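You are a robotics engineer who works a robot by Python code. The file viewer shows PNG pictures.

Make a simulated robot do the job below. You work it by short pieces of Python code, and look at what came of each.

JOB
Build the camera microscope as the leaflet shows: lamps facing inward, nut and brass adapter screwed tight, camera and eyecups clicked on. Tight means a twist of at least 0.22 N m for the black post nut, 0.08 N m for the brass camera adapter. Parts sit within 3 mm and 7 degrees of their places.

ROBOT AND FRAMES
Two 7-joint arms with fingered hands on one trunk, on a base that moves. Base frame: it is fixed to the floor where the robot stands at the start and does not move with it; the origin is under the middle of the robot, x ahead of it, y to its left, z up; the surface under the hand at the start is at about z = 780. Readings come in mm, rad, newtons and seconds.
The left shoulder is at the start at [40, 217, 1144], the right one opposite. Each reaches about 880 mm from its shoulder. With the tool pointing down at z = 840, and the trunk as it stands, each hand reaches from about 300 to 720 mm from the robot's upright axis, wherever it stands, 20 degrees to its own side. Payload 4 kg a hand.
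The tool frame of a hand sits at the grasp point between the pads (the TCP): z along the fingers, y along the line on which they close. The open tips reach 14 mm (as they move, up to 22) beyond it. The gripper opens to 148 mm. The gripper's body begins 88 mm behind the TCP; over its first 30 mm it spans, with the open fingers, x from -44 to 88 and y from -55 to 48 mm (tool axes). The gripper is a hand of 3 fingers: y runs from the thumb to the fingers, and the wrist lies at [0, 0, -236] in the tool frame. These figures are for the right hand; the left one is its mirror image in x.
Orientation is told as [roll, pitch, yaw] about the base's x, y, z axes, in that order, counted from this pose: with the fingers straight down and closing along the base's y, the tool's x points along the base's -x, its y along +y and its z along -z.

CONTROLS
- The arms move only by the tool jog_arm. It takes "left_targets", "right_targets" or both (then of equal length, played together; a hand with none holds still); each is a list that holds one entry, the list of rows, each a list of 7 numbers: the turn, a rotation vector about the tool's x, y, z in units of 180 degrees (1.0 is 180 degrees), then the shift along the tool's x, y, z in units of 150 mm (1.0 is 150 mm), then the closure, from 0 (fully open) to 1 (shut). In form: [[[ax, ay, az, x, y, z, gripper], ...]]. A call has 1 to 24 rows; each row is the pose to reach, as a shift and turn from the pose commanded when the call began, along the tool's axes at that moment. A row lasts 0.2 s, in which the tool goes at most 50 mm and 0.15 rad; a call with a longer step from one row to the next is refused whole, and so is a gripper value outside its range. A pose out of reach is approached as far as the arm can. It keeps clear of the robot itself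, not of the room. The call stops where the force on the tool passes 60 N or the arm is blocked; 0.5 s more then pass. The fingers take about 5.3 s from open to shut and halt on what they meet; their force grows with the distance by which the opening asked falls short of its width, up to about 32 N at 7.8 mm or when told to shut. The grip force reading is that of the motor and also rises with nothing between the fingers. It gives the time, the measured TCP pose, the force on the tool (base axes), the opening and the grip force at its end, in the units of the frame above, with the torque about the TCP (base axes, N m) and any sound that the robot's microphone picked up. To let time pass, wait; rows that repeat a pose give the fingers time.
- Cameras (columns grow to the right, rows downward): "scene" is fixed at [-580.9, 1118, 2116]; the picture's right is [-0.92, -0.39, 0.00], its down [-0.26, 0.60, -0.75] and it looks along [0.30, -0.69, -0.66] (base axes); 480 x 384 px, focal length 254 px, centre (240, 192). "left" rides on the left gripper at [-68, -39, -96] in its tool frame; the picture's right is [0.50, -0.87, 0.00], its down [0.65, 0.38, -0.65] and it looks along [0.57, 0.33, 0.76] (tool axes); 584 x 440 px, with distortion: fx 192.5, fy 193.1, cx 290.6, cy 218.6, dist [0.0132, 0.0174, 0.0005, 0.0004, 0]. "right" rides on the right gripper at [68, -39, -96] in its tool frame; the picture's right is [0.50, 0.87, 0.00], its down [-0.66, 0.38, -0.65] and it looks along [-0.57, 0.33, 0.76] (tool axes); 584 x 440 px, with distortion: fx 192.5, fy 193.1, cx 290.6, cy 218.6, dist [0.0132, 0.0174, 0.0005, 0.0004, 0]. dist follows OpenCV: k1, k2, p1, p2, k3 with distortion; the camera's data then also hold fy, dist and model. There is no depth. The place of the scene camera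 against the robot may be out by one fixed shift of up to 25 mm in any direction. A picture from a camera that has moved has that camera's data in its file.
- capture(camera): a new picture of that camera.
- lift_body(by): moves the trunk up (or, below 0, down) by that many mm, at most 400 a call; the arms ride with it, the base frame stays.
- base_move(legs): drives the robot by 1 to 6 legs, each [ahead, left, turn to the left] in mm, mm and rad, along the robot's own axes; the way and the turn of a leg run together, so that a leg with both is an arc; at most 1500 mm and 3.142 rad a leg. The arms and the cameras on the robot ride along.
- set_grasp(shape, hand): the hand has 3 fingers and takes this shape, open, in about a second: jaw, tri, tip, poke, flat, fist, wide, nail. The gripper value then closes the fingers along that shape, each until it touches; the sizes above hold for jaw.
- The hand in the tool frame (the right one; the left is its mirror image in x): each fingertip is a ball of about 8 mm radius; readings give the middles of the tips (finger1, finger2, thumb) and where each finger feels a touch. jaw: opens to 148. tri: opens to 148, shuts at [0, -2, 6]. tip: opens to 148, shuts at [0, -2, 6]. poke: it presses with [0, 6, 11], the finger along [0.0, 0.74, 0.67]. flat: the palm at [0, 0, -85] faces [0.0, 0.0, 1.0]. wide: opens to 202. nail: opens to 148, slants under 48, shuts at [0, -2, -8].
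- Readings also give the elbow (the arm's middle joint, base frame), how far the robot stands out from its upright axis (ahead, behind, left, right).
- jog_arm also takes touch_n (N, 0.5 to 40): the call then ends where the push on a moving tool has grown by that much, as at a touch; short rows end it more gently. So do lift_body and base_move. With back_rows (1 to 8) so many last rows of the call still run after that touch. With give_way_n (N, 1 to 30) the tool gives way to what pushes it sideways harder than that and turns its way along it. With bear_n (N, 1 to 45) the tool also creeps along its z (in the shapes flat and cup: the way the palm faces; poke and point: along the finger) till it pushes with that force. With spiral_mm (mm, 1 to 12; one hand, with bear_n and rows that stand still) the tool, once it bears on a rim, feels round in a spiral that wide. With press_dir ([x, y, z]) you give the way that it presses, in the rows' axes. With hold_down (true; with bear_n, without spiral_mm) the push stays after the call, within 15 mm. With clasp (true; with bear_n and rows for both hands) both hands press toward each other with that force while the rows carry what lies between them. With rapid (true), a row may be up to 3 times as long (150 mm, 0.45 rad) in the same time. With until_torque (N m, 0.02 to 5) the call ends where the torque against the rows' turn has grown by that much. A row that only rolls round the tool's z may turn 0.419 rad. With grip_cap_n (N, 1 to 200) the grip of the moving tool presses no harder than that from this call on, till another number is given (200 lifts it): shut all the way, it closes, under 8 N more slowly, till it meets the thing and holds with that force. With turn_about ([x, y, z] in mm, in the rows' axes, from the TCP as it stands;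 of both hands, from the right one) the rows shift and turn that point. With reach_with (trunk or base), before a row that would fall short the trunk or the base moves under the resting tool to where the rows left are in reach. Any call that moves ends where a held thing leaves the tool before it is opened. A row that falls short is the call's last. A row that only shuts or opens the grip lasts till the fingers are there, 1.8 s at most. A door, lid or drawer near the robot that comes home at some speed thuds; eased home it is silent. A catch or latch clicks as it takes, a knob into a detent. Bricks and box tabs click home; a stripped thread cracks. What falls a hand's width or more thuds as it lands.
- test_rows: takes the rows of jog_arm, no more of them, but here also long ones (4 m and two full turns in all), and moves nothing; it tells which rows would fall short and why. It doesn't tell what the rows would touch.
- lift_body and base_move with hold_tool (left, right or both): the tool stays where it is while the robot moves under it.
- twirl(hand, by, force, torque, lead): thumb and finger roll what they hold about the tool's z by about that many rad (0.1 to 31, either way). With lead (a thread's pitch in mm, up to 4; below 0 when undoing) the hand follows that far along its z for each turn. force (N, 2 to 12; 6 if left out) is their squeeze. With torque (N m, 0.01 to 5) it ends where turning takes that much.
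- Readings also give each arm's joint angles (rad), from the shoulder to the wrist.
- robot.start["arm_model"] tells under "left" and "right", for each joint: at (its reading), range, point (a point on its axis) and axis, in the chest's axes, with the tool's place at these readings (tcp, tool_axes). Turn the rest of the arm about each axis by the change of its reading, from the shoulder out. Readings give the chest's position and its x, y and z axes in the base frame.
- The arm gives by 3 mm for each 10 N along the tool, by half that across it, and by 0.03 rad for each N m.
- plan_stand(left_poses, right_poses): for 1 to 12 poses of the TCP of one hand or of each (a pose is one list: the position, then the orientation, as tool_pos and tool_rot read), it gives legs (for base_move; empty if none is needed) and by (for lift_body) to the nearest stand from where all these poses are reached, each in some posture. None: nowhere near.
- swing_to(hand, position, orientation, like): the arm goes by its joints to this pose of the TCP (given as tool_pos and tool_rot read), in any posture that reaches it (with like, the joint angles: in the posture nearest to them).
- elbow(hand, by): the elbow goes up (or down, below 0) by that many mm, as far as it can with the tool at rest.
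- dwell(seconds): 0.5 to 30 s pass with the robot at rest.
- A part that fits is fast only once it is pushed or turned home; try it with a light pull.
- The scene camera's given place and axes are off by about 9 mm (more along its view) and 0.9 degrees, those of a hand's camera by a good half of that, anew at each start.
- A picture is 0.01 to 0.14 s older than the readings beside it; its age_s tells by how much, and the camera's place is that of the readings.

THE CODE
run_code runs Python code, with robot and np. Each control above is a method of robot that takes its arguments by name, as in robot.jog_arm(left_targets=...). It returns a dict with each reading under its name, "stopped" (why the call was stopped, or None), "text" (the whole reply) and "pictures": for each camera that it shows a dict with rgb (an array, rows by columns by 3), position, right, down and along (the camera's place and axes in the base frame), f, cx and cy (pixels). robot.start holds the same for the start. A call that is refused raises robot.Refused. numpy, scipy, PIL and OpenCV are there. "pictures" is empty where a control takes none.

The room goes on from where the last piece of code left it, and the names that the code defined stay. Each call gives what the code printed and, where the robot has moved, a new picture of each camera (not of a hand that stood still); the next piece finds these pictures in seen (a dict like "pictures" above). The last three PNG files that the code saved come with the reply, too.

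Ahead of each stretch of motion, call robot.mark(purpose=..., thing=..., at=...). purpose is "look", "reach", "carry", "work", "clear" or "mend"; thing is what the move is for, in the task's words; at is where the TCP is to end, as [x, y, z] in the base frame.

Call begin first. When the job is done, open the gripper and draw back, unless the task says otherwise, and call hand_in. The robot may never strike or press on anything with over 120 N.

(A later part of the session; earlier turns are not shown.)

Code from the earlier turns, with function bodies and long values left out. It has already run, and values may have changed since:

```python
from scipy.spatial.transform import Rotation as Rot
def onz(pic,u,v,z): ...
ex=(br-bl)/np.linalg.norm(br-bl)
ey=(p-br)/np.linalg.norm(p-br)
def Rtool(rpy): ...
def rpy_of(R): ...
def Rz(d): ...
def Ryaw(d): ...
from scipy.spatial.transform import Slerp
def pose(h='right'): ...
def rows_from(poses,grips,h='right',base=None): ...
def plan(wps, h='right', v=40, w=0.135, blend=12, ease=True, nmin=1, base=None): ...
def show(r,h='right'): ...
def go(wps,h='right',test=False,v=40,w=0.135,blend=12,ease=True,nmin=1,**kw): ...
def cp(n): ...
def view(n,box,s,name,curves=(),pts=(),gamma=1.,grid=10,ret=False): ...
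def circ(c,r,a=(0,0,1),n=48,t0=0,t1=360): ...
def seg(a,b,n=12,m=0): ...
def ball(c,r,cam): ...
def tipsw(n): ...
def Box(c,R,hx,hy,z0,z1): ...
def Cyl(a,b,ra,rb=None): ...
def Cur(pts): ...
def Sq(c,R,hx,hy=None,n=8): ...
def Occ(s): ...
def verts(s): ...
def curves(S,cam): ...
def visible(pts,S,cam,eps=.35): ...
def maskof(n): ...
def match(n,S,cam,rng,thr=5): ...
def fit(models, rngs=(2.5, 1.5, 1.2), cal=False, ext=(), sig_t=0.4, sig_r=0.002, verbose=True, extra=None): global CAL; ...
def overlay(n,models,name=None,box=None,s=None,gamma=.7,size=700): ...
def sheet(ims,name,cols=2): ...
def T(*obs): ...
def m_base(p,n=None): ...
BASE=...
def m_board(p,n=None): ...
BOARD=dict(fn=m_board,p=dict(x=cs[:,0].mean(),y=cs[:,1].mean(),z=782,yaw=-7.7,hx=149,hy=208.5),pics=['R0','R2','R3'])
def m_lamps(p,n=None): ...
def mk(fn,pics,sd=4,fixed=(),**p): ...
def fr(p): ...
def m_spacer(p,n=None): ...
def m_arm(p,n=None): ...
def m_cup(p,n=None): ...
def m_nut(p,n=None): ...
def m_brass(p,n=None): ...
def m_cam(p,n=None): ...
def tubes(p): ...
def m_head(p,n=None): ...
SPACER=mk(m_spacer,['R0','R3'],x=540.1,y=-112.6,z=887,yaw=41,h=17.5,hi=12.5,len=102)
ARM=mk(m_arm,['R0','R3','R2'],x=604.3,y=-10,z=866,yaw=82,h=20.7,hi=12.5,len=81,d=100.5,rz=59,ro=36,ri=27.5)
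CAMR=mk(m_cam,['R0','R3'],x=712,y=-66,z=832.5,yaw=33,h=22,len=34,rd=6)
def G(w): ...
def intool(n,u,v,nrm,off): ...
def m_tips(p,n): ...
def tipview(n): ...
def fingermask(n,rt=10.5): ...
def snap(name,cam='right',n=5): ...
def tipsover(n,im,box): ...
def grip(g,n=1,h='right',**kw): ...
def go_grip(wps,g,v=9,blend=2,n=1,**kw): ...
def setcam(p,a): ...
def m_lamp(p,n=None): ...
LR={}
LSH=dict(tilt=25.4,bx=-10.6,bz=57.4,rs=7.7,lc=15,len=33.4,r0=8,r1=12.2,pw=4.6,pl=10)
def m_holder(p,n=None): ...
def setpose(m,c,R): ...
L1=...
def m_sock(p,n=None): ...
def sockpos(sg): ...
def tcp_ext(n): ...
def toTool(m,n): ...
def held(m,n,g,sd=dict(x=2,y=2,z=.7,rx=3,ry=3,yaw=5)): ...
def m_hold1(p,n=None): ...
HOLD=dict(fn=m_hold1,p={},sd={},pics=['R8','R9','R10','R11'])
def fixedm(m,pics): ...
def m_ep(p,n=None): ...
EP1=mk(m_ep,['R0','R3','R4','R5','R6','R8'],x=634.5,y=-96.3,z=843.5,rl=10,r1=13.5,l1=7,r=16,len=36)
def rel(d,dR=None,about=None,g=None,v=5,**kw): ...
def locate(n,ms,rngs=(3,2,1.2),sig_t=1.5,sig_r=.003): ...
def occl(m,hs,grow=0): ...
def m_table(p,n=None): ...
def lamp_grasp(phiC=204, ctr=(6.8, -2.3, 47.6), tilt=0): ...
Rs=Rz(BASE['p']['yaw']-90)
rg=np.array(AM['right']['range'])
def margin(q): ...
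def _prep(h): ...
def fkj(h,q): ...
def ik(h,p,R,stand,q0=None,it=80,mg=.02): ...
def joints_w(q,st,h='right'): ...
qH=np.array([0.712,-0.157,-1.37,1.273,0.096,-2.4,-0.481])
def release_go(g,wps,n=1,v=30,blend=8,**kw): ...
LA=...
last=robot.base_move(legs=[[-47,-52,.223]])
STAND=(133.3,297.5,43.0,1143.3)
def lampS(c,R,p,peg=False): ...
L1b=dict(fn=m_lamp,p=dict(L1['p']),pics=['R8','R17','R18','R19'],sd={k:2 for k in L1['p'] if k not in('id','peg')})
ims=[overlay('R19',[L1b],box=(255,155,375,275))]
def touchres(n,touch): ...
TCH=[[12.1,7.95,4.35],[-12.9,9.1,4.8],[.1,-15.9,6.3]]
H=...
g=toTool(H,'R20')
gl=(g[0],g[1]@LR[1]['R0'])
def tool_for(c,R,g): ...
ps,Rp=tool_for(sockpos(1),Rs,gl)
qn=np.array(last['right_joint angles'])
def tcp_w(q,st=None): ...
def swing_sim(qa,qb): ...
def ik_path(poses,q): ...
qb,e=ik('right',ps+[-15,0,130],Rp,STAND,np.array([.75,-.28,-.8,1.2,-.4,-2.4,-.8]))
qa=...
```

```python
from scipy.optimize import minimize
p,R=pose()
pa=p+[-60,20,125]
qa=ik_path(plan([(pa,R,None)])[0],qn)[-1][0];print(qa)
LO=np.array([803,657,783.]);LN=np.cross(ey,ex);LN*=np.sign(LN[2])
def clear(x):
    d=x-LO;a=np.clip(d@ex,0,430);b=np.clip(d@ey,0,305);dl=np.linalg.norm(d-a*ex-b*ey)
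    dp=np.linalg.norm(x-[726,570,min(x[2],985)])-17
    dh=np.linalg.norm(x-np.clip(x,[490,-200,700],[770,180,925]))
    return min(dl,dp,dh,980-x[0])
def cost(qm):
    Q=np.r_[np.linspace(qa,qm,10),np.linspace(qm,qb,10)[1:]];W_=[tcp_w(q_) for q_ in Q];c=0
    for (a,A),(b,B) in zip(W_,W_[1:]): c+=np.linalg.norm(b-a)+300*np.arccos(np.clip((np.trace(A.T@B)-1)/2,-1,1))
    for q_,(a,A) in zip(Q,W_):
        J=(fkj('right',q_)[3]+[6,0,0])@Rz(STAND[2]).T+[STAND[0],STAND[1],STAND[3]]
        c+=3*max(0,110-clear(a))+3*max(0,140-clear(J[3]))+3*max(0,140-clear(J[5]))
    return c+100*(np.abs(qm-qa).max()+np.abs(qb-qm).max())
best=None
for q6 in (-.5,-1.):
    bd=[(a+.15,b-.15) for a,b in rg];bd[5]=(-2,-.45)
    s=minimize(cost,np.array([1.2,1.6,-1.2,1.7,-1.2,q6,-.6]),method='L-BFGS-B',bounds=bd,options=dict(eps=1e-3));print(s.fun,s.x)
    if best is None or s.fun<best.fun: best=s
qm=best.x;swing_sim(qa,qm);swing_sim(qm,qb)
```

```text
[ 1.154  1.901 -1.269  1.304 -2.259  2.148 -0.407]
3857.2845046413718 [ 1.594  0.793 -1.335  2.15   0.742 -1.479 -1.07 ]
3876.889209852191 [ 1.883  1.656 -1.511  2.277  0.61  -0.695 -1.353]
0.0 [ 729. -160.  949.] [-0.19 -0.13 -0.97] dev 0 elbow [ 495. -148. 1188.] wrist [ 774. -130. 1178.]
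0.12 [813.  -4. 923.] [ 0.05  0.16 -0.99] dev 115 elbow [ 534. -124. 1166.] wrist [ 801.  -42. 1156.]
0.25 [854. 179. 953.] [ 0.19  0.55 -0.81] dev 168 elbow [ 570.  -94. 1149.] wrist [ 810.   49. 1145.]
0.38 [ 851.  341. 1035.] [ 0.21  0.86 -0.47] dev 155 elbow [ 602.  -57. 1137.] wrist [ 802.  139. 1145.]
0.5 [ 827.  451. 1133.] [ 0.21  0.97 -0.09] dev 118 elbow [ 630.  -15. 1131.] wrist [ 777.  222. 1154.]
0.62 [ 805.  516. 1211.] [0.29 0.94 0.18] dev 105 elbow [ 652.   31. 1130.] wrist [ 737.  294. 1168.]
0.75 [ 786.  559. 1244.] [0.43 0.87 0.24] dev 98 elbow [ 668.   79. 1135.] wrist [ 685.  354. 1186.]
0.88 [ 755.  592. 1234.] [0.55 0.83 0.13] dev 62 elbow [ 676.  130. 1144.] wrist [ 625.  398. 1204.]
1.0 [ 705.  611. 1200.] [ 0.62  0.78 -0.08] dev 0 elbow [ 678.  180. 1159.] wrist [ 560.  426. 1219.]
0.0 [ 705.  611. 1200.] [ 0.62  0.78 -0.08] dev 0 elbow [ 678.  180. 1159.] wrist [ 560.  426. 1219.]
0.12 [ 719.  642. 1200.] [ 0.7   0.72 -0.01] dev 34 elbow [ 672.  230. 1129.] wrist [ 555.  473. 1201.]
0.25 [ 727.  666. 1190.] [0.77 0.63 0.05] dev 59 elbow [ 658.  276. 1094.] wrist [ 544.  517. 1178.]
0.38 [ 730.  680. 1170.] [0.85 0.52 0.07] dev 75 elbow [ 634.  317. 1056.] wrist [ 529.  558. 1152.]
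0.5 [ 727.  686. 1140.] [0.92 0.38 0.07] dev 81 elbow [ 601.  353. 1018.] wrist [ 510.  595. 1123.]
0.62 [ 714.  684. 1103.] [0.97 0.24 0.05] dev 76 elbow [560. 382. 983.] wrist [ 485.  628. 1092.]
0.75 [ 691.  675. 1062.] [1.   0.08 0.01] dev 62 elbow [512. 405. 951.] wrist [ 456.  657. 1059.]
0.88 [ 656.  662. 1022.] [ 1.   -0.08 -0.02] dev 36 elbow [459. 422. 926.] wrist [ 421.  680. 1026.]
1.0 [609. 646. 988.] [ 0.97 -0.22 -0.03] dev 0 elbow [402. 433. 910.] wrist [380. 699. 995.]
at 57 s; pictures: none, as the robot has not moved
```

```python
def cost(qm):
    Q=np.r_[np.linspace(qa,qm,10),np.linspace(qm,qb,10)[1:]];W_=[tcp_w(q_) for q_ in Q];c=0
    for (a,A),(b,B) in zip(W_,W_[1:]): c+=np.linalg.norm(b-a)+300*np.arccos(np.clip((np.trace(A.T@B)-1)/2,-1,1))
    for q_,(a,A) in list(zip(Q,W_))[1:-2]:
        J=(fkj('right',q_)[3]+[6,0,0])@Rz(STAND[2]).T+[STAND[0],STAND[1],STAND[3]]
        c+=3*max(0,160-clear(a))+3*max(0,150-clear(J[3]))+3*max(0,170-clear(J[5]))
    return c+100*(np.abs(qm-qa).max()+np.abs(qb-qm).max())
opts=[]
for pa,tl,az in (((690,-60,1090),35,0),((720,-100,1100),55,0),((700,0,1100),45,30)):
    Ra=Rot.from_rotvec(np.radians(tl)*(Rz(az)@[0,-1,0])).as_matrix()@Ryaw(80)
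    W=[(p+[-12,5,90],R,None),(pa,Ra,None)]
    Q=ik_path(plan(W)[0],qn);qa=Q[-1][0];print('qa',qa,max(e for _,e in Q))
    s=minimize(cost,np.array([1.4,1.6,-1.2,2,-.3,-.8,-.8]),method='L-BFGS-B',bounds=bd,options=dict(eps=1e-3));print(s.fun,s.x)
    opts.append((W,qa,s.x));swing_sim(qa,s.x);swing_sim(s.x,qb)
```

```text
qa [ 1.688  2.253 -1.057  2.177 -2.316  1.99   0.136] 0.08490876626628374
2765.4614173980285 [ 1.917  1.234 -1.959  2.14  -0.306 -0.637 -0.655]
0.0 [ 690.  -60. 1090.] [ 0.57 -0.   -0.82] dev 0 elbow [ 363. -196. 1133.] wrist [ 555.  -60. 1283.]
0.12 [ 730.   44. 1084.] [ 0.58  0.29 -0.76] dev 38 elbow [ 410. -186. 1130.] wrist [ 594.  -24. 1264.]
0.25 [ 741.  153. 1093.] [ 0.49  0.58 -0.66] dev 47 elbow [ 455. -171. 1130.] wrist [ 626.   18. 1247.]
0.38 [ 731.  253. 1115.] [ 0.34  0.8  -0.49] dev 34 elbow [ 498. -149. 1132.] wrist [ 650.   64. 1231.]
0.5 [ 714.  333. 1148.] [ 0.21  0.94 -0.29] dev 23 elbow [ 537. -123. 1138.] wrist [ 665.  113. 1215.]
0.62 [ 704.  395. 1181.] [ 0.13  0.99 -0.08] dev 35 elbow [ 571.  -92. 1146.] wrist [ 673.  162. 1200.]
0.75 [ 708.  442. 1205.] [0.15 0.99 0.08] dev 41 elbow [ 601.  -58. 1156.] wrist [ 674.  210. 1186.]
0.88 [ 726.  480. 1211.] [0.24 0.95 0.17] dev 30 elbow [ 626.  -21. 1169.] wrist [ 668.  255. 1171.]
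1.0 [ 751.  508. 1197.] [0.4  0.9  0.17] dev 0 elbow [ 644.   18. 1184.] wrist [ 658.  296. 1156.]
0.0 [ 751.  508. 1197.] [0.4  0.9  0.17] dev 0 elbow [ 644.   18. 1184.] wrist [ 658.  296. 1156.]
0.12 [ 757.  566. 1224.] [0.43 0.85 0.3 ] dev 64 elbow [ 668.   88. 1179.] wrist [ 655.  366. 1152.]
0.25 [ 749.  618. 1242.] [0.47 0.77 0.44] dev 117 elbow [ 678.  161. 1156.] wrist [ 638.  437. 1139.]
0.38 [ 736.  656. 1245.] [0.54 0.65 0.53] dev 150 elbow [ 672.  231. 1118.] wrist [ 608.  503. 1119.]
0.5 [ 724.  678. 1229.] [0.66 0.5  0.57] dev 160 elbow [ 647.  294. 1071.] wrist [ 569.  561. 1096.]
0.62 [ 713.  686. 1191.] [0.8  0.33 0.51] dev 146 elbow [ 606.  347. 1020.] wrist [ 525.  609. 1071.]
0.75 [ 695.  681. 1132.] [0.92 0.14 0.37] dev 112 elbow [549. 387. 972.] wrist [ 478.  647. 1046.]
0.88 [ 662.  667. 1060.] [ 0.98 -0.04  0.17] dev 61 elbow [479. 416. 934.] wrist [ 430.  677. 1020.]
1.0 [609. 646. 988.] [ 0.97 -0.22 -0.03] dev 0 elbow [402. 433. 910.] wrist [380. 699. 995.]
qa [ 1.929  2.389 -1.219  2.199 -2.373  1.618  0.141] 0.08516632166777559
2653.767977915228 [ 1.989  1.394 -1.966  2.175 -0.37  -0.52  -0.862]
0.0 [ 720. -100. 1100.] [ 0.82 -0.   -0.57] dev 0 elbow [ 324. -191. 1066.] wrist [ 527. -100. 1235.]
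0.12 [ 757.    9. 1112.] [ 0.81  0.31 -0.5 ] dev 31 elbow [ 370. -189. 1075.] wrist [ 567.  -65. 1230.]
0.25 [ 765.  115. 1131.] [ 0.7   0.59 -0.4 ] dev 33 elbow [ 414. -180. 1085.] wrist [ 601.  -25. 1224.]
0.38 [ 755.  207. 1156.] [ 0.54  0.8  -0.26] dev 15 elbow [ 457. -167. 1097.] wrist [ 628.   18. 1218.]
0.5 [ 739.  280. 1186.] [ 0.39  0.92 -0.1 ] dev 11 elbow [ 496. -148. 1110.] wrist [ 648.   64. 1210.]
0.62 [ 727.  337. 1213.] [0.28 0.96 0.05] dev 32 elbow [ 533. -125. 1124.] wrist [ 661.  111. 1202.]
0.75 [ 728.  381. 1231.] [0.26 0.95 0.17] dev 40 elbow [ 566.  -98. 1139.] wrist [ 667.  157. 1192.]
0.88 [ 740.  419. 1234.] [0.31 0.92 0.23] dev 29 elbow [ 594.  -67. 1155.] wrist [ 668.  202. 1180.]
1.0 [ 761.  452. 1217.] [0.41 0.88 0.22] dev 0 elbow [ 618.  -33. 1171.] wrist [ 663.  243. 1167.]
0.0 [ 761.  452. 1217.] [0.41 0.88 0.22] dev 0 elbow [ 618.  -33. 1171.] wrist [ 663.  243. 1167.]
0.12 [ 775.  513. 1248.] [0.45 0.83 0.33] dev 70 elbow [ 653.   38. 1180.] wrist [ 670.  317. 1170.]
0.25 [ 772.  573. 1268.] [0.47 0.75 0.46] dev 128 elbow [ 674.  116. 1167.] wrist [ 661.  395. 1159.]
0.38 [ 759.  621. 1270.] [0.53 0.64 0.56] dev 166 elbow [ 677.  195. 1133.] wrist [ 635.  471. 1138.]
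0.5 [ 746.  654. 1252.] [0.63 0.49 0.6 ] dev 180 elbow [ 659.  268. 1085.] wrist [ 596.  539. 1110.]
0.62 [ 731.  670. 1209.] [0.77 0.32 0.55] dev 166 elbow [ 619.  330. 1031.] wrist [ 548.  596. 1080.]
0.75 [ 709.  673. 1144.] [0.91 0.14 0.4 ] dev 129 elbow [561. 378. 978.] wrist [ 495.  640. 1050.]
0.88 [ 670.  664. 1065.] [ 0.98 -0.04  0.19] dev 71 elbow [486. 412. 936.] wrist [ 439.  674. 1021.]
1.0 [609. 646. 988.] [ 0.97 -0.22 -0.03] dev 0 elbow [402. 433. 910.] wrist [380. 699. 995.]
qa [ 1.977  2.23  -1.17   2.139 -2.08   1.863  0.222] 0.09208495207567338
2581.947315966436 [ 1.928  1.309 -1.943  2.183 -0.427 -0.527 -0.532]
0.0 [ 700.   -0. 1100.] [ 0.61  0.35 -0.71] dev 0 elbow [ 381. -187. 1074.] wrist [ 556.  -83. 1267.]
0.12 [ 726.   88. 1118.] [ 0.57  0.55 -0.61] dev 21 elbow [ 422. -179. 1087.] wrist [ 592.  -42. 1262.]
0.25 [ 732.  177. 1140.] [ 0.47  0.74 -0.49] dev 21 elbow [ 460. -166. 1101.] wrist [ 621.    3. 1255.]
0.38 [ 723.  258. 1165.] [ 0.34  0.88 -0.34] dev 12 elbow [ 497. -148. 1115.] wrist [ 644.   51. 1245.]
0.5 [ 709.  325. 1190.] [ 0.22  0.96 -0.18] dev 23 elbow [ 531. -127. 1128.] wrist [ 659.   99. 1232.]
0.62 [ 700.  379. 1212.] [ 0.14  0.99 -0.02] dev 39 elbow [ 562. -101. 1141.] wrist [ 666.  146. 1217.]
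0.75 [ 701.  424. 1225.] [0.14 0.98 0.1 ] dev 42 elbow [ 589.  -73. 1154.] wrist [ 668.  192. 1200.]
0.88 [ 713.  460. 1223.] [0.21 0.96 0.18] dev 29 elbow [ 613.  -41. 1166.] wrist [ 663.  234. 1180.]
1.0 [ 731.  490. 1205.] [0.33 0.93 0.19] dev 0 elbow [ 633.   -6. 1177.] wrist [ 654.  272. 1159.]
0.0 [ 731.  490. 1205.] [0.33 0.93 0.19] dev 0 elbow [ 633.   -6. 1177.] wrist [ 654.  272. 1159.]
0.12 [ 743.  549. 1235.] [0.37 0.87 0.33] dev 67 elbow [ 662.   65. 1177.] wrist [ 657.  343. 1158.]
0.25 [ 741.  602. 1255.] [0.41 0.79 0.46] dev 122 elbow [ 677.  140. 1158.] wrist [ 644.  417. 1146.]
0.38 [ 733.  643. 1259.] [0.49 0.66 0.57] dev 158 elbow [ 674.  214. 1121.] wrist [ 617.  487. 1125.]
0.5 [ 725.  668. 1243.] [0.62 0.5  0.6 ] dev 169 elbow [ 653.  281. 1074.] wrist [ 579.  550. 1101.]
0.62 [ 716.  679. 1203.] [0.77 0.33 0.54] dev 156 elbow [ 612.  338. 1022.] wrist [ 534.  601. 1074.]
0.75 [ 699.  677. 1140.] [0.91 0.14 0.39] dev 120 elbow [554. 382. 973.] wrist [ 485.  643. 1047.]
0.88 [ 665.  665. 1064.] [ 0.98 -0.04  0.18] dev 67 elbow [482. 414. 934.] wrist [ 434.  675. 1021.]
1.0 [609. 646. 988.] [ 0.97 -0.22 -0.03] dev 0 elbow [402. 433. 910.] wrist [380. 699. 995.]
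at 57 s; pictures: none, as the robot has not moved
```

```python
W,qa,qm=opts[0]
robot.mark(purpose="mend",thing="fallen lamp",at=[float(v) for v in ps])
r=go(W,v=36,blend=20)
if not r['stopped']:
    qa=np.array(last['right_joint angles']);s=minimize(cost,qm,method='L-BFGS-B',bounds=bd,options=dict(eps=1e-3));qm=s.x;print(s.fun,qm)
    mc=min(clear(tcp_w(q_)[0]) for q_ in np.linspace(qa,qm,15));print('clear',mc);swing_sim(qa,qm)
    if mc>130:
        pm,Rm_=tcp_w(qm)
        last=robot.swing_to(hand='right',position=pm.tolist(),orientation=rpy_of(Rm_).tolist(),like=qm.tolist());show(last)
        swing_sim(np.array(last['right_joint angles']),qb)
```

```text
t 60.3 stop: None | pos [690.4, -57.5, 1089.9] rot deg [-34.61  -5.5   81.47] | F [0.6, -0.1, 0.2] T [0.05, 0.01, 0.0] | w 33.1 gf 6.0 
  tips [[17.6, 10.1, 6.3], [-18.7, 11.4, 5.3], [0.2, -21.1, 4.5]] q [1.679, 2.258, -1.045, 2.192, -2.313, 1.991, 0.155]
  > right_touch: [[11.7, 9.3, 4.0], [-13.5, 10.5, 5.2], [0.0, -16.1, 5.4]]
  > right joints allow a turn about the tool's z of: [3.316, -3.491]
2764.8504717531164 [ 1.917  1.234 -1.959  2.14  -0.306 -0.637 -0.655]
clear 160.4985738279347
0.0 [ 687.  -58. 1092.] [ 0.58 -0.   -0.82] dev 0 elbow [ 361. -197. 1135.] wrist [ 551.  -57. 1284.]
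0.12 [ 726.   46. 1085.] [ 0.58  0.29 -0.76] dev 38 elbow [ 408. -187. 1132.] wrist [ 590.  -22. 1265.]
0.25 [ 737.  155. 1093.] [ 0.49  0.58 -0.66] dev 46 elbow [ 454. -171. 1131.] wrist [ 623.   19. 1248.]
0.38 [ 727.  253. 1116.] [ 0.34  0.8  -0.49] dev 34 elbow [ 497. -150. 1133.] wrist [ 647.   64. 1231.]
0.5 [ 711.  334. 1148.] [ 0.2   0.94 -0.29] dev 25 elbow [ 536. -123. 1138.] wrist [ 663.  113. 1216.]
0.62 [ 702.  395. 1182.] [ 0.13  0.99 -0.08] dev 37 elbow [ 571.  -93. 1146.] wrist [ 672.  162. 1201.]
0.75 [ 707.  442. 1205.] [0.14 0.99 0.08] dev 42 elbow [ 601.  -59. 1156.] wrist [ 673.  210. 1186.]
0.88 [ 725.  480. 1211.] [0.24 0.95 0.17] dev 30 elbow [ 626.  -21. 1169.] wrist [ 668.  255. 1171.]
1.0 [ 751.  508. 1197.] [0.4  0.9  0.17] dev 0 elbow [ 644.   18. 1184.] wrist [ 658.  296. 1156.]
Traceback (most recent call last):
  File "code53", line 10, in <module>
    last=robot.swing_to(hand='right',position=pm.tolist(),orientation=rpy_of(Rm_).tolist(),like=qm.tolist());show(last)
Refused: it found no way there; nothing moved
at 60 s; pictures: scene, right
```

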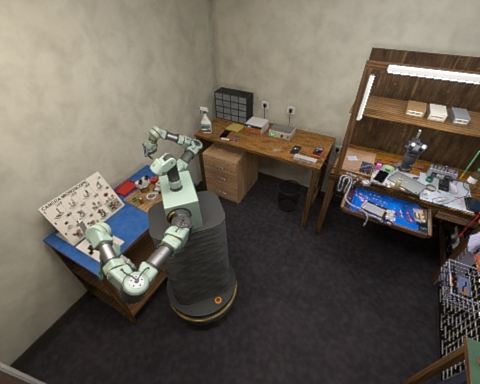

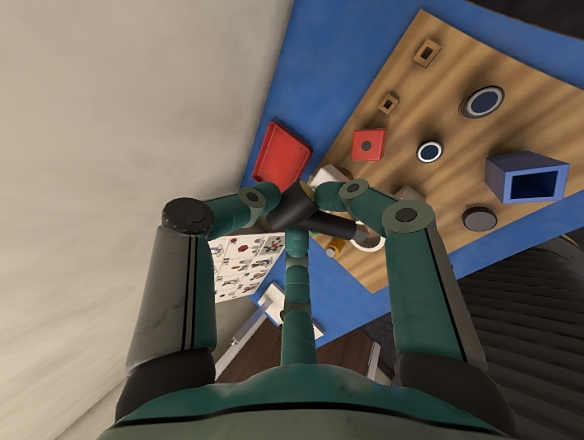

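```python
snap('R22')
qa=np.array(last['right_joint angles'])
swing_sim(qa,qb)
print(rpy_of(Rm_),np.abs(Rtool(rpy_of(Rm_))-Rm_).max())
go([(pm,Rm_,None)],test=True)
pb=ps+[-15,0,130]
go([(pm,Rm_,None),((724,678,1200),tcp_w((qm+qb)/2)[1],None),(pb,Rp,None)],test=True)
go([((800,100,1150),Rz(20)@Rp,None),((760,450,1150),Rz(20)@Rp,None),((680,620,1100),Rz(10)@Rp,None),(pb,Rp,None),(ps,Rp,None)],test=True)
Q=np.r_[np.linspace(qa,qm,12)[1:],np.linspace(qm,qb,12)[1:]]
poses=[tcp_w(q_) for q_ in Q]+[(ps,Rp)]
print(robot.test_rows(right_targets=[rows_from(poses,[1]*len(poses))])['text'])
```

```text
camera place differs by [ 1.352 -2.31  -0.154]
0.0 [ 687.  -58. 1092.] [ 0.58 -0.   -0.82] dev 0 elbow [ 361. -197. 1135.] wrist [ 551.  -57. 1284.]
0.12 [ 798.  111. 1151.] [ 0.69  0.39 -0.61] dev 152 elbow [ 473. -163. 1160.] wrist [ 635.   20. 1295.]
0.25 [ 826.  308. 1207.] [ 0.53  0.79 -0.31] dev 242 elbow [ 569.  -94. 1159.] wrist [ 701.  121. 1280.]
0.38 [ 801.  462. 1265.] [0.27 0.96 0.11] dev 298 elbow [ 638.   -1. 1132.] wrist [ 738.  237. 1239.]
0.5 [ 784.  551. 1305.] [0.19 0.82 0.53] dev 339 elbow [ 668.  104. 1083.] wrist [ 738.  357. 1180.]
0.62 [ 794.  594. 1289.] [0.41 0.53 0.75] dev 338 elbow [ 655.  209. 1023.] wrist [ 698.  470. 1113.]
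0.75 [ 796.  621. 1199.] [0.74 0.22 0.63] dev 272 elbow [601. 304. 965.] wrist [ 620.  569. 1050.]
0.88 [ 735.  640. 1075.] [ 0.96 -0.03  0.29] dev 150 elbow [512. 380. 924.] wrist [ 510.  647. 1007.]
1.0 [609. 646. 988.] [ 0.97 -0.22 -0.03] dev 0 elbow [402. 433. 910.] wrist [380. 699. 995.]
[-1.75 -0.23  2.77] 2.3662928052559096e-05
17 rows: right hand would fall short: row 8, 9, 10, 11, 13, 14, 15, 16, 17 (row 8: joint 4 at its end (1 is at the shoulder); short by 20.0 mm and 0.052 rad; another posture of the arm reaches the last pose; with reach_with the robot looks for a place from which the rows are in reach)
right fingertips at the last pose, as now bent (base frame): [[767.0, 508.0, 1183.0], [734.0, 522.0, 1191.0], [755.0, 506.0, 1218.0]]
30 rows: right hand would fall short: row 4, 5, 6, 7, 8, 9, 10, 11, 12, 13, 14, 15 (row 4: joint 4 at its end (1 is at the shoulder); short by 19.0 mm and 0.052 rad; another posture of the arm reaches the last pose; with reach_with the robot looks for a place from which the rows are in reach)
right fingertips at the last pose, as now bent (base frame): [[610.0, 628.0, 975.0], [618.0, 664.0, 979.0], [612.0, 641.0, 1009.0]]
30 rows: right hand would fall short: row 4, 5, 6, 7, 8, 9, 10, 11, 12, 13, 14, 15 (row 4: joint 4, 5 at its end (1 is at the shoulder); short by 50.0 mm and 0.244 rad; another posture of the arm reaches the last pose; with reach_with the robot looks for a place from which the rows are in reach)
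right fingertips at the last pose, as now bent (base frame): [[625.0, 628.0, 845.0], [633.0, 664.0, 849.0], [627.0, 641.0, 879.0]]
every row is in reach
right fingertips at the last pose, as now bent (base frame): [[625.0, 628.0, 845.0], [633.0, 664.0, 849.0], [627.0, 641.0, 879.0]]
at 60 s; pictures: scene
```

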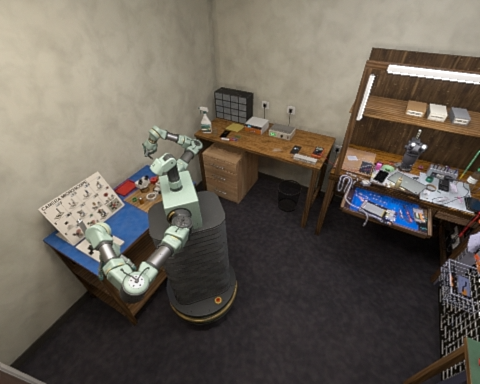

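```python
W=[(*tcp_w(q_),None) for q_ in np.r_[np.linspace(qa,qm,12)[1:],np.linspace(qm,qb,12)[1:3]]]
print(len(plan(W,v=46,w=.143)[0]))
r=go(W,v=46,w=.143);print(last['right_elbow'],last['chest position'])
```

```text
20
t 65.7 stop: None | pos [753.3, 591.0, 1231.5] rot deg [-111.5    -5.39  153.72] | F [-0.5, 0.3, -1.3] T [0.01, -0.01, 0.04] | w 33.1 gf 6.0 
  tips [[18.1, 10.9, 5.0], [-18.7, 11.4, 5.3], [0.2, -21.1, 4.5]] q [1.92, 0.918, -2.042, 2.004, -0.323, -1.093, -0.489]
  > right_touch: [[12.6, 9.2, 3.1], [-13.0, 10.1, 5.5], [-0.1, -15.2, 6.6]]
  > right joints allow a turn about the tool's z of: [6.283, -2.967]
[670.9, 123.5, 1215.0] [138.6, 299.0, 1145.1]
at 66 s; pictures: scene, right
```

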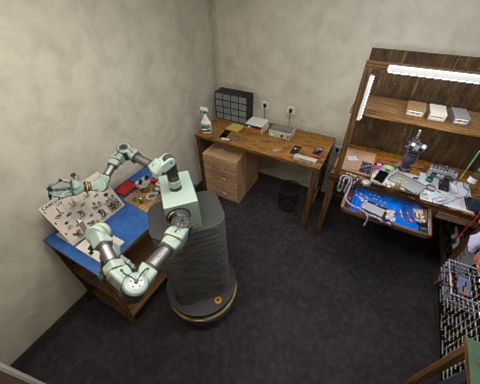

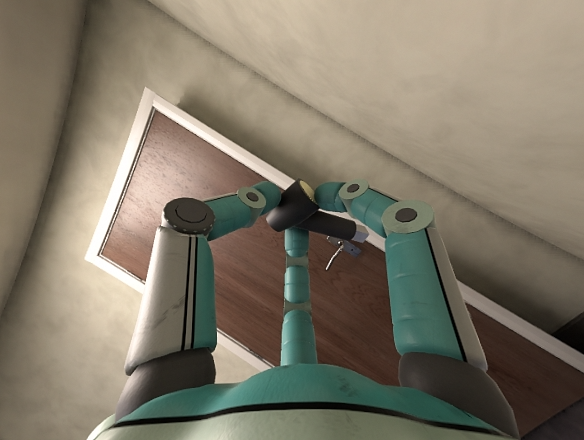

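```python
p,R=pose()
Rmid=Slerp([0,1],Rot.from_matrix([R,Rp]))(.55).as_matrix()
W=[((700,680,1120),Rmid,None),(ps+[0,0,130],Rp,None),(ps+[0,0,70],None,None)]
t=go(W+[(ps,None,None)],test=True)
Q=ik_path(plan(W)[0],np.array(last['right_joint angles']))
for q_,e in Q[::3]+Q[-1:]: print(q_,round(e,1),joints_w(q_,STAND)[3],round(clear(joints_w(q_,STAND)[3])))
if 'every row' in t['text']:
    r=go(W,v=40,w=.14,blend=25);print(last['right_elbow'],last['chest position'])
    snap('R23')
    UP=dict(fn=m_lamp,p=dict(LSH,id=0,peg=1))
    H=held(UP,'R23',gl)
    overlay('R23',[BASE,H,LA],'a.png',box=(150,60,550,400),size=1200)
```

```text
16 rows: every row is in reach
right fingertips at the last pose, as now bent (base frame): [[626.0, 630.0, 846.0], [635.0, 665.0, 852.0], [629.0, 642.0, 881.0]]
[ 1.895  0.881 -2.035  2.001 -0.249 -1.164 -0.509] 0.0 [ 671.  139. 1213.] 288
[ 1.685  0.601 -1.848  1.995  0.288 -1.831 -0.564] 0.1 [ 668.  248. 1173.] 257
[ 1.399  0.252 -1.559  1.707  0.604 -2.419 -0.488] 0.1 [ 615.  364. 1084.] 237
[ 1.013 -0.046 -1.182  1.44   0.462 -2.837 -0.447] 0.0 [512. 414. 963.] 237
[ 0.845 -0.197 -1.064  1.156  0.249 -2.794 -0.366] 0.0 [446. 425. 922.] 249
[ 0.836 -0.198 -1.079  1.125  0.245 -2.772 -0.346] 0.0 [444. 424. 919.] 248
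t 69.7 stop: None | pos [624.7, 646.4, 931.7] rot deg [-88.46  -8.94  77.01] | F [-0.7, -0.6, -0.3] T [0.01, 0.0, -0.02] | w 32.1 gf 5.8 
  tips [[18.1, 10.9, 5.0], [-18.7, 11.4, 5.3], [0.8, -21.9, 5.3]] q [0.787, -0.222, -0.976, 1.152, -0.021, -2.611, -0.546]
  > right_touch: [[11.0, 8.7, 3.9], [-12.6, 9.8, 5.4], [-0.2, -14.5, 6.1]]
  > right joints allow a turn about the tool's z of: [0.873, -2.618]
[433.1, 419.8, 912.5] [136.8, 300.8, 1145.0]
camera place differs by [ 0.872 -3.342  0.521]
at 70 s; pictures: scene, right, a.png
```

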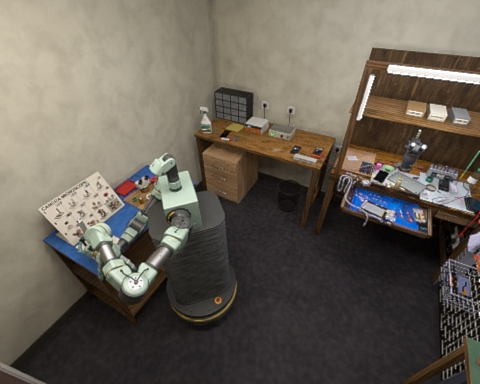

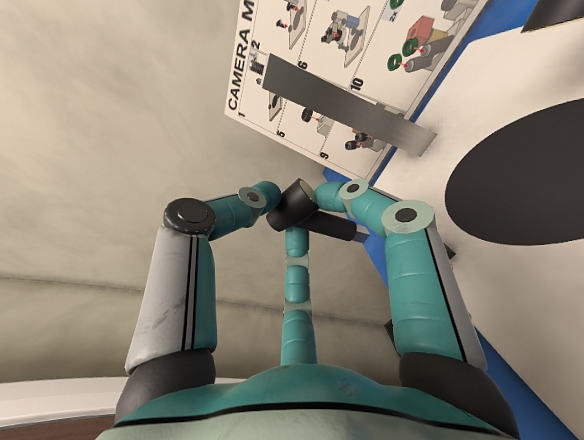

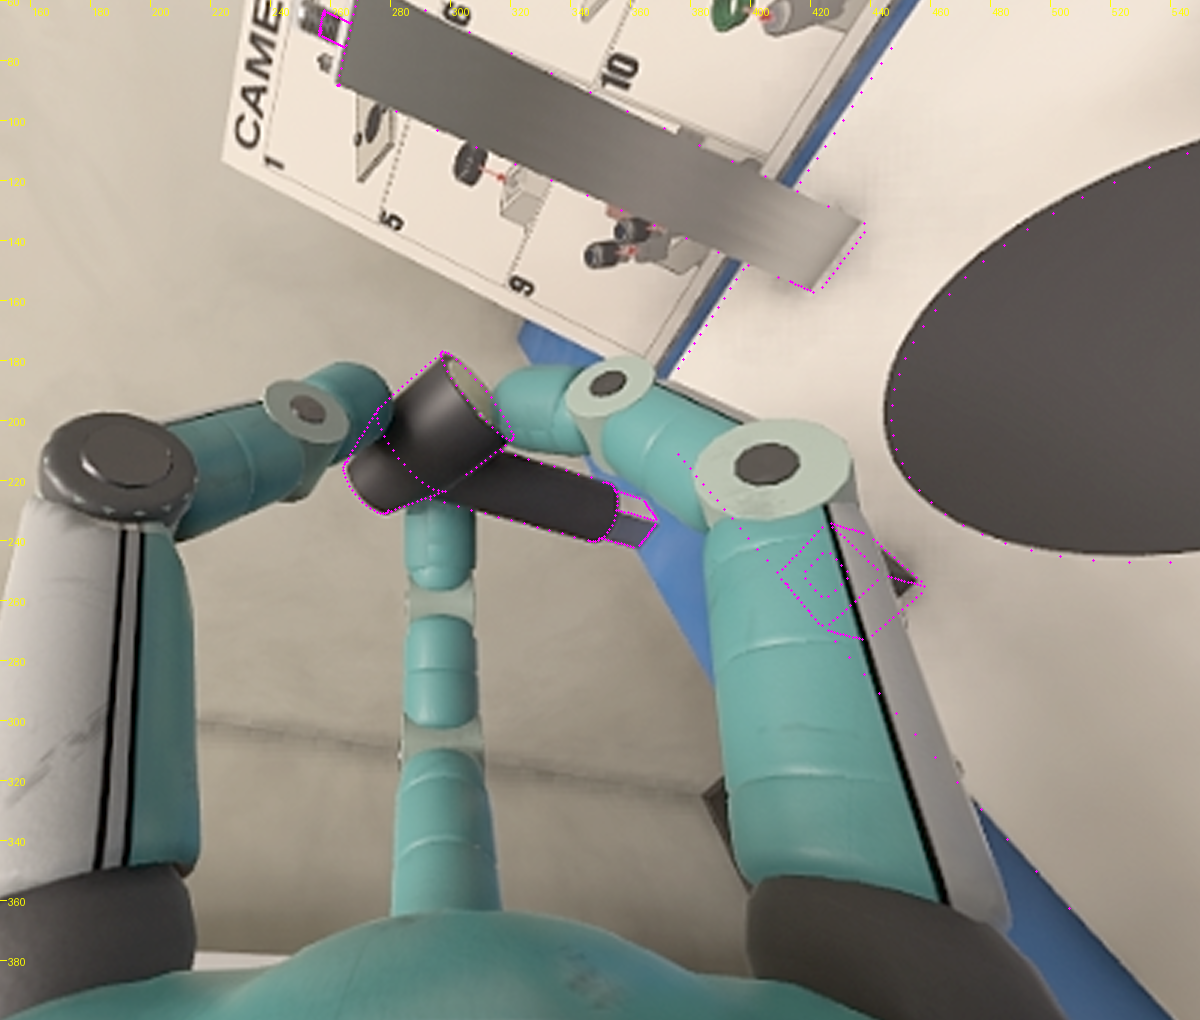

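```python
locate('R23',[occl(BASE,[H])]);H=held(UP,'R23',gl,sd=dict(x=1,y=1,z=1,rx=1,ry=1,yaw=2));fingermask('R23',8);fit([H],rngs=(2,1.2));print(toTool(H,'R23')[0],gl[0])
def aim(n,pt,Rt):
    # pose, in reading terms, that puts the true tool at pt,Rt
    t,Rr=tcp_ext(n);p,R=pose(); return p+(np.array(pt)-t),Rt@Rr.T@R
a,A=aim('R23',ps+[0,0,19],Rp)
go([(a+[0,0,22],A,None)],v=16)
a=a-aim('R23',[0,0,0],Rp)[0]*0
go([(a,A,None)],v=5,touch_n=3)
def look_peg(n,g_,sd=dict(x=1,y=1,z=1,rx=1,ry=1,yaw=2)):
    snap(n);H=held(UP,n,g_);locate(n,[occl(BASE,[H])]);H=held(UP,n,g_,sd=sd);fingermask(n,8);fit([H],rngs=(2,1.2))
    c,R,L=fr(H['p']); print('peg end',L(0,0,-12.8),'socket',sockpos(1),'tcp',tcp_ext(n)[0])
    sheet([overlay(n,[BASE,H],box=(330,205,410,285)),view(n,(330,205,410,285),8.75,None,gamma=.6,ret=True)],'a.png');return H
H=look_peg('R24',gl)
```

```text
R23 [-3.054  0.406 -1.698] [-0.05  -0.333  0.075]
<lambda>  | R23:163/0.22
m_lamp x=629.9±0.2, y=651.5±0.1, z=883.8±0.1, rx=0.0±0.1, ry=-0.2±0.3, yaw=-96.0±0.4 | R23:146/0.17
[ 0.877 46.46   7.997] [ 1.006 45.715  7.651]
t 71.0 stop: None | pos [628.7, 644.8, 899.2] rot deg [-88.29  -9.    76.38] | F [0.1, 0.7, -0.2] T [0.0, -0.01, 0.0] | w 32.0 gf 6.6 
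  tips [[18.1, 10.9, 5.0], [-18.7, 11.4, 5.3], [0.8, -21.9, 5.3]] q [0.766, -0.227, -0.984, 1.059, -0.044, -2.553, -0.487]
  > right_touch: [[11.9, 9.0, 4.0], [-14.0, 9.3, 5.7], [0.2, -15.2, 6.5]]
  > right joints allow a turn about the tool's z of: [0.873, -2.793]
t 72.8 stop: None | pos [626.6, 646.6, 879.2] rot deg [-87.72  -8.77  76.83] | F [-0.2, -0.1, -0.4] T [-0.01, -0.01, 0.01] | w 32.0 gf 6.1 
  tips [[18.1, 10.9, 5.0], [-19.2, 10.3, 4.9], [0.8, -21.9, 5.3]] q [0.756, -0.239, -1.0, 1.0, -0.052, -2.51, -0.461]
  > right_touch: [[11.7, 8.6, 4.1], [-12.8, 9.9, 5.9], [-0.1, -15.8, 6.2]]
  > right joints allow a turn about the tool's z of: [0.698, -2.967]
camera place differs by [ 1.223 -2.232  0.559]
R24 [-1.981  0.734 -0.135] [0.062 0.085 0.023]
<lambda>  | R24:184/0.26
m_lamp x=632.2±0.2, y=652.2±0.1, z=832.9±0.1, rx=0.5±0.1, ry=0.6±0.3, yaw=-95.7±0.4 | R24:164/0.18
peg end [632.055 652.302 820.092] socket [632.091 650.621 812.673] tcp [624.619 647.334 879.065]
at 73 s; pictures: scene, right, a.png
```

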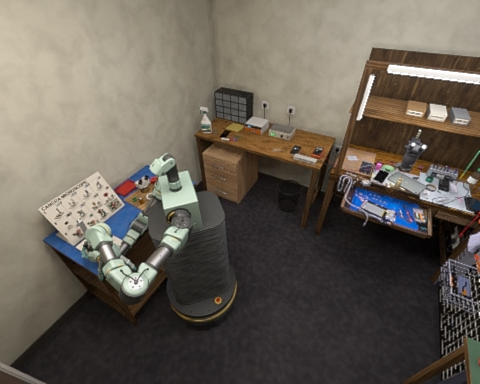

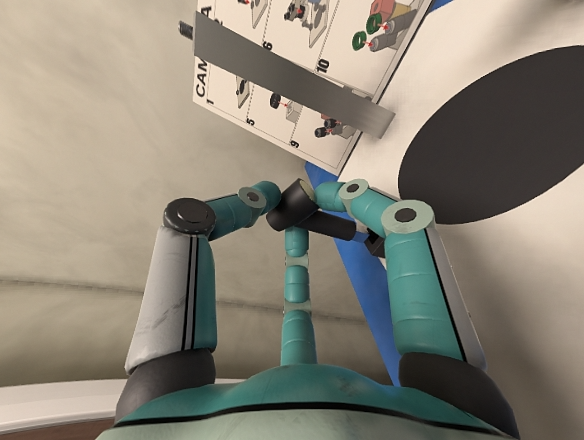

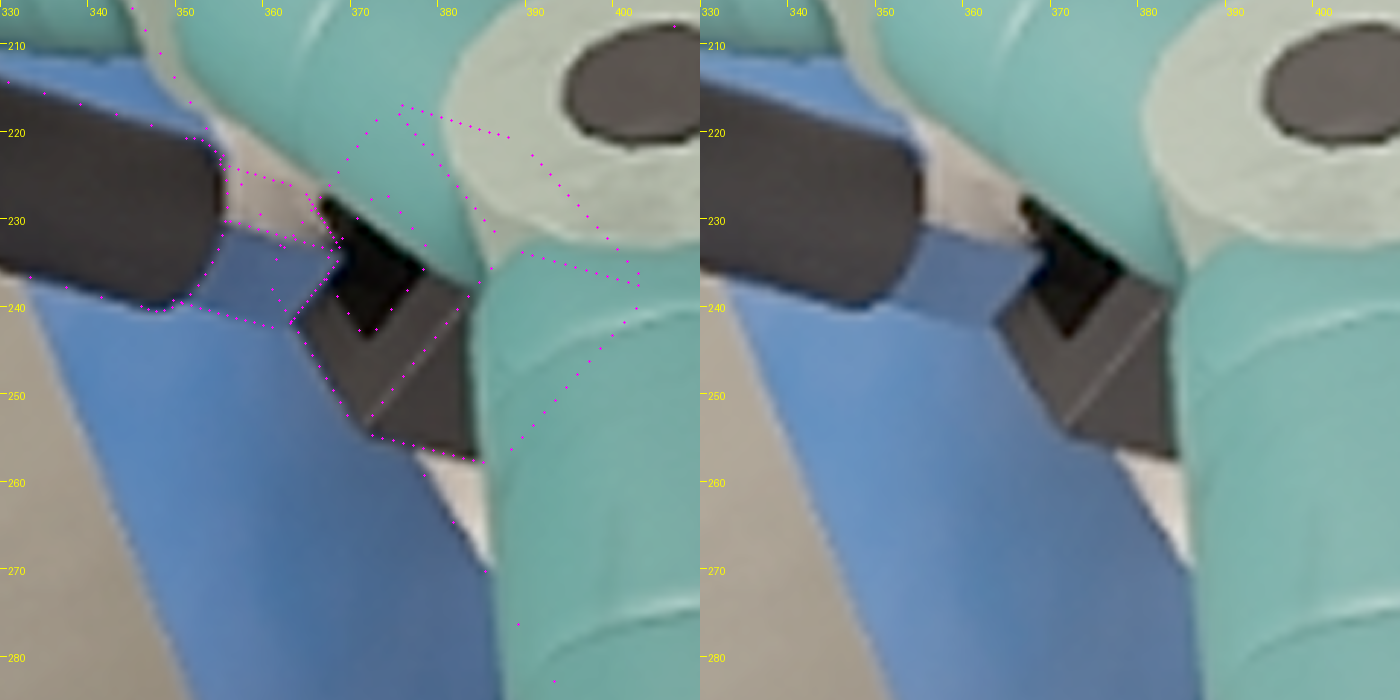

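```python
rel([-.1,-1.5,-5.8],v=3,touch_n=2.5)
H=look_peg('R25',gl)
```

```text
t 73.9 stop: None | pos [626.7, 645.3, 873.8] rot deg [-87.89  -8.77  76.83] | F [0.5, 0.2, 2.3] T [0.01, -0.06, 0.02] | w 32.3 gf 5.9 
  tips [[18.5, 9.8, 5.1], [-19.2, 10.3, 4.9], [0.8, -21.9, 5.3]] q [0.749, -0.237, -1.004, 0.988, -0.058, -2.501, -0.45]
  > right_touch: [[11.3, 8.7, 3.2], [-13.0, 8.0, 5.7], [0.3, -16.1, 5.5]]
  > right joints allow a turn about the tool's z of: [0.698, -2.967]
camera place differs by [ 1.109 -3.661  1.88 ]
R25 [-1.614  0.581 -1.011] [ 0.106  0.014 -0.203]
<lambda>  | R25:188/0.31
m_lamp x=632.8±0.2, y=650.9±0.1, z=827.1±0.1, rx=0.5±0.1, ry=0.4±0.3, yaw=-95.7±0.4 | R25:166/0.18
peg end [632.667 650.976 814.298] socket [632.091 650.621 812.673] tcp [625.086 645.881 872.789]
at 74 s; pictures: scene, right, a.png
```

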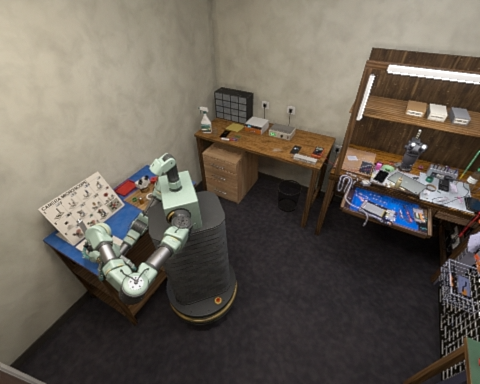

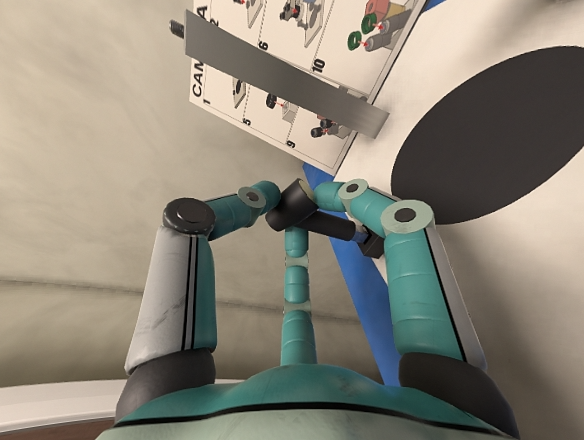

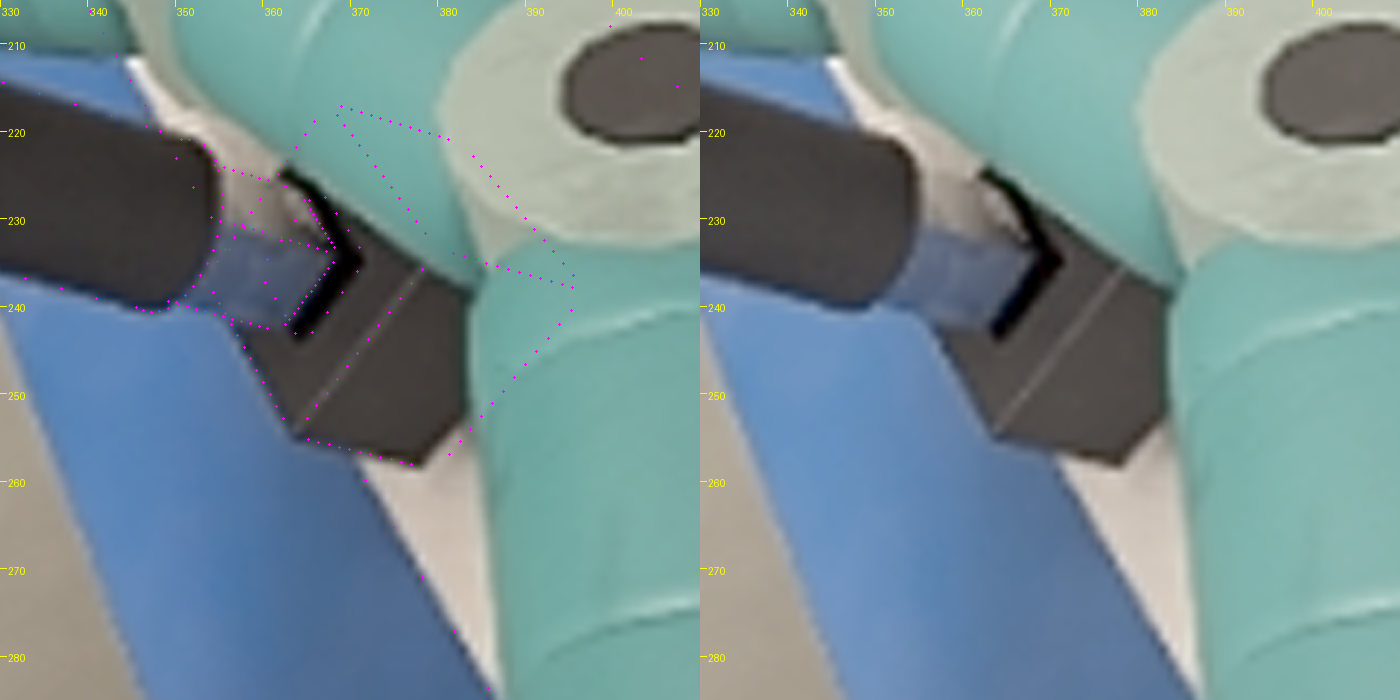

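```python
d=onz(cp('R25'),371.3,234.7,812.7)-onz(cp('R25'),368,234.3,812.7);d2=onz(cp('R25'),364,243.8,812.7)-onz(cp('R25'),362.3,242.6,812.7);print(d,d2)
d=(d+[.35,.35,0]+d2+[.35,-.35,0])/2;print(d)
p,R=pose()
go([(p+d*.3+[0,0,1.2],R,None),(p+d+[0,0,1.2],R,None),(p+d+[0,0,-6],R,None)],v=1.6,blend=0,touch_n=4)
H=look_peg('R26',gl)
```

```text
[-3.207 -1.873  0.   ] [-2.315 -0.592  0.   ]
[-2.411 -1.233  0.   ]
t 76.2 stop: None | pos [625.2, 643.7, 866.2] rot deg [-87.89  -8.88  76.83] | F [-0.2, 0.2, 0.0] T [0.01, -0.03, 0.0] | w 32.2 gf 6.0 
  tips [[17.1, 11.7, 5.0], [-19.2, 10.3, 4.9], [0.8, -21.9, 5.3]] q [0.737, -0.241, -1.005, 0.976, -0.066, -2.494, -0.438]
  > right_touch: [[11.7, 9.7, 3.5], [-12.1, 9.8, 5.7], [-0.2, -15.3, 6.1]]
  > right joints allow a turn about the tool's z of: [0.698, -2.967]
camera place differs by [ 2.395 -3.222 -1.07 ]
R26 [-2.777  0.479 -0.729] [ 0.075 -0.046 -0.062]
<lambda>  | R26:201/0.26
m_lamp x=630.7±0.3, y=649.9±0.1, z=819.5±0.1, rx=1.1±0.2, ry=-0.0±0.3, yaw=-95.5±0.4 | R26:137/0.22
peg end [630.673 650.125 806.684] socket [632.091 650.621 812.673] tcp [622.423 644.179 865.471]
at 76 s; pictures: scene, right, a.png
```

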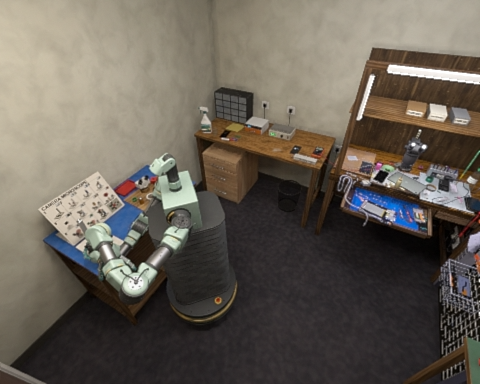

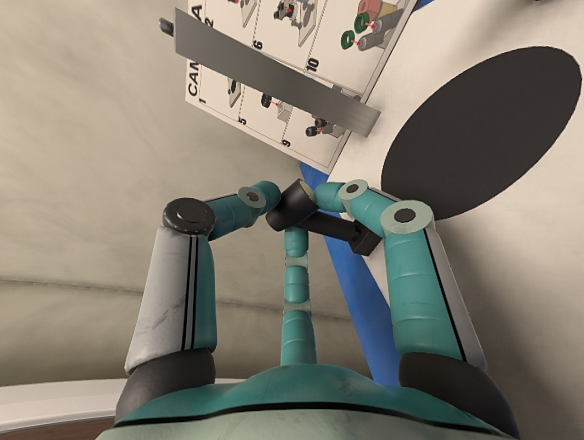

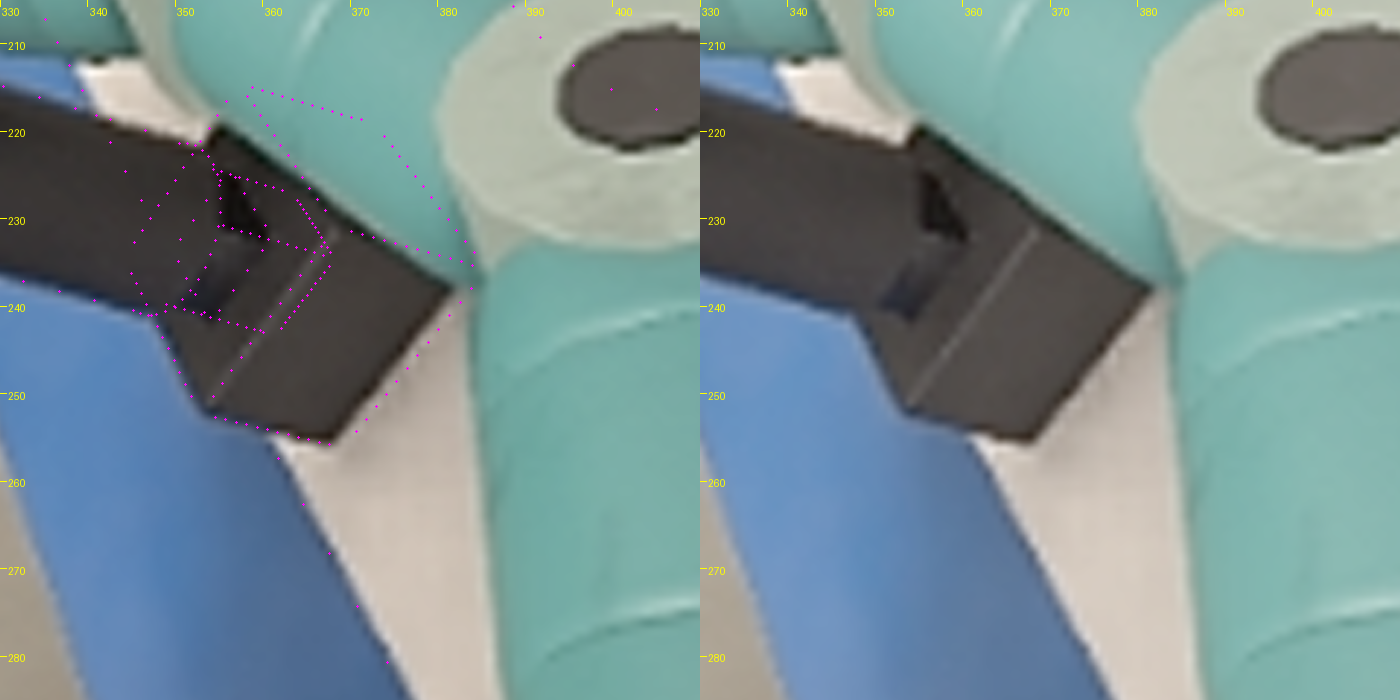

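```python
robot.mark(purpose="work",thing="lamp",at=[625,644,860])
rel([0,0,-9],v=2,touch_n=2.5)
H=look_peg('R27',gl)
```

```text
t 78.5 stop: stopped in row 7 (right hand): the force on the tool changed by as much as was asked; the commanded pose now lies on the row's line, as far along as the tool got | pos [624.8, 646.2, 858.9] rot deg [-87.78  -8.82  76.83] | F [-0.1, -0.1, 0.8] T [0.02, 0.0, 0.03] | w 31.7 gf 5.7 
  tips [[17.7, 10.2, 5.3], [-19.2, 10.3, 4.9], [0.8, -21.9, 5.3]] q [0.738, -0.248, -1.009, 0.944, -0.072, -2.477, -0.426]
  > right_touch: [[11.9, 7.9, 3.4], [-13.7, 9.6, 5.8], [-0.3, -16.4, 6.2]]
  > right joints allow a turn about the tool's z of: [0.349, -2.967]
  > stopped in row 7 (right hand): the force on the tool changed by as much as was asked; the commanded pose now lies on the row's line, as far along as the tool got
camera place differs by [ 2.078 -2.339 -1.209]
R27 [-1.95  -1.003 -0.422] [ 0.105  0.093 -0.015]
<lambda>  | R27:196/0.26
m_lamp x=630.8±0.4, y=649.9±0.2, z=812.7±0.1, rx=-0.1±0.2, ry=0.7±0.4, yaw=-95.5±0.4 | R27:101/0.20
peg end [630.633 649.888 799.886] socket [632.091 650.621 812.673] tcp [622.85  645.197 858.478]
at 78 s; pictures: scene, right, a.png
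```

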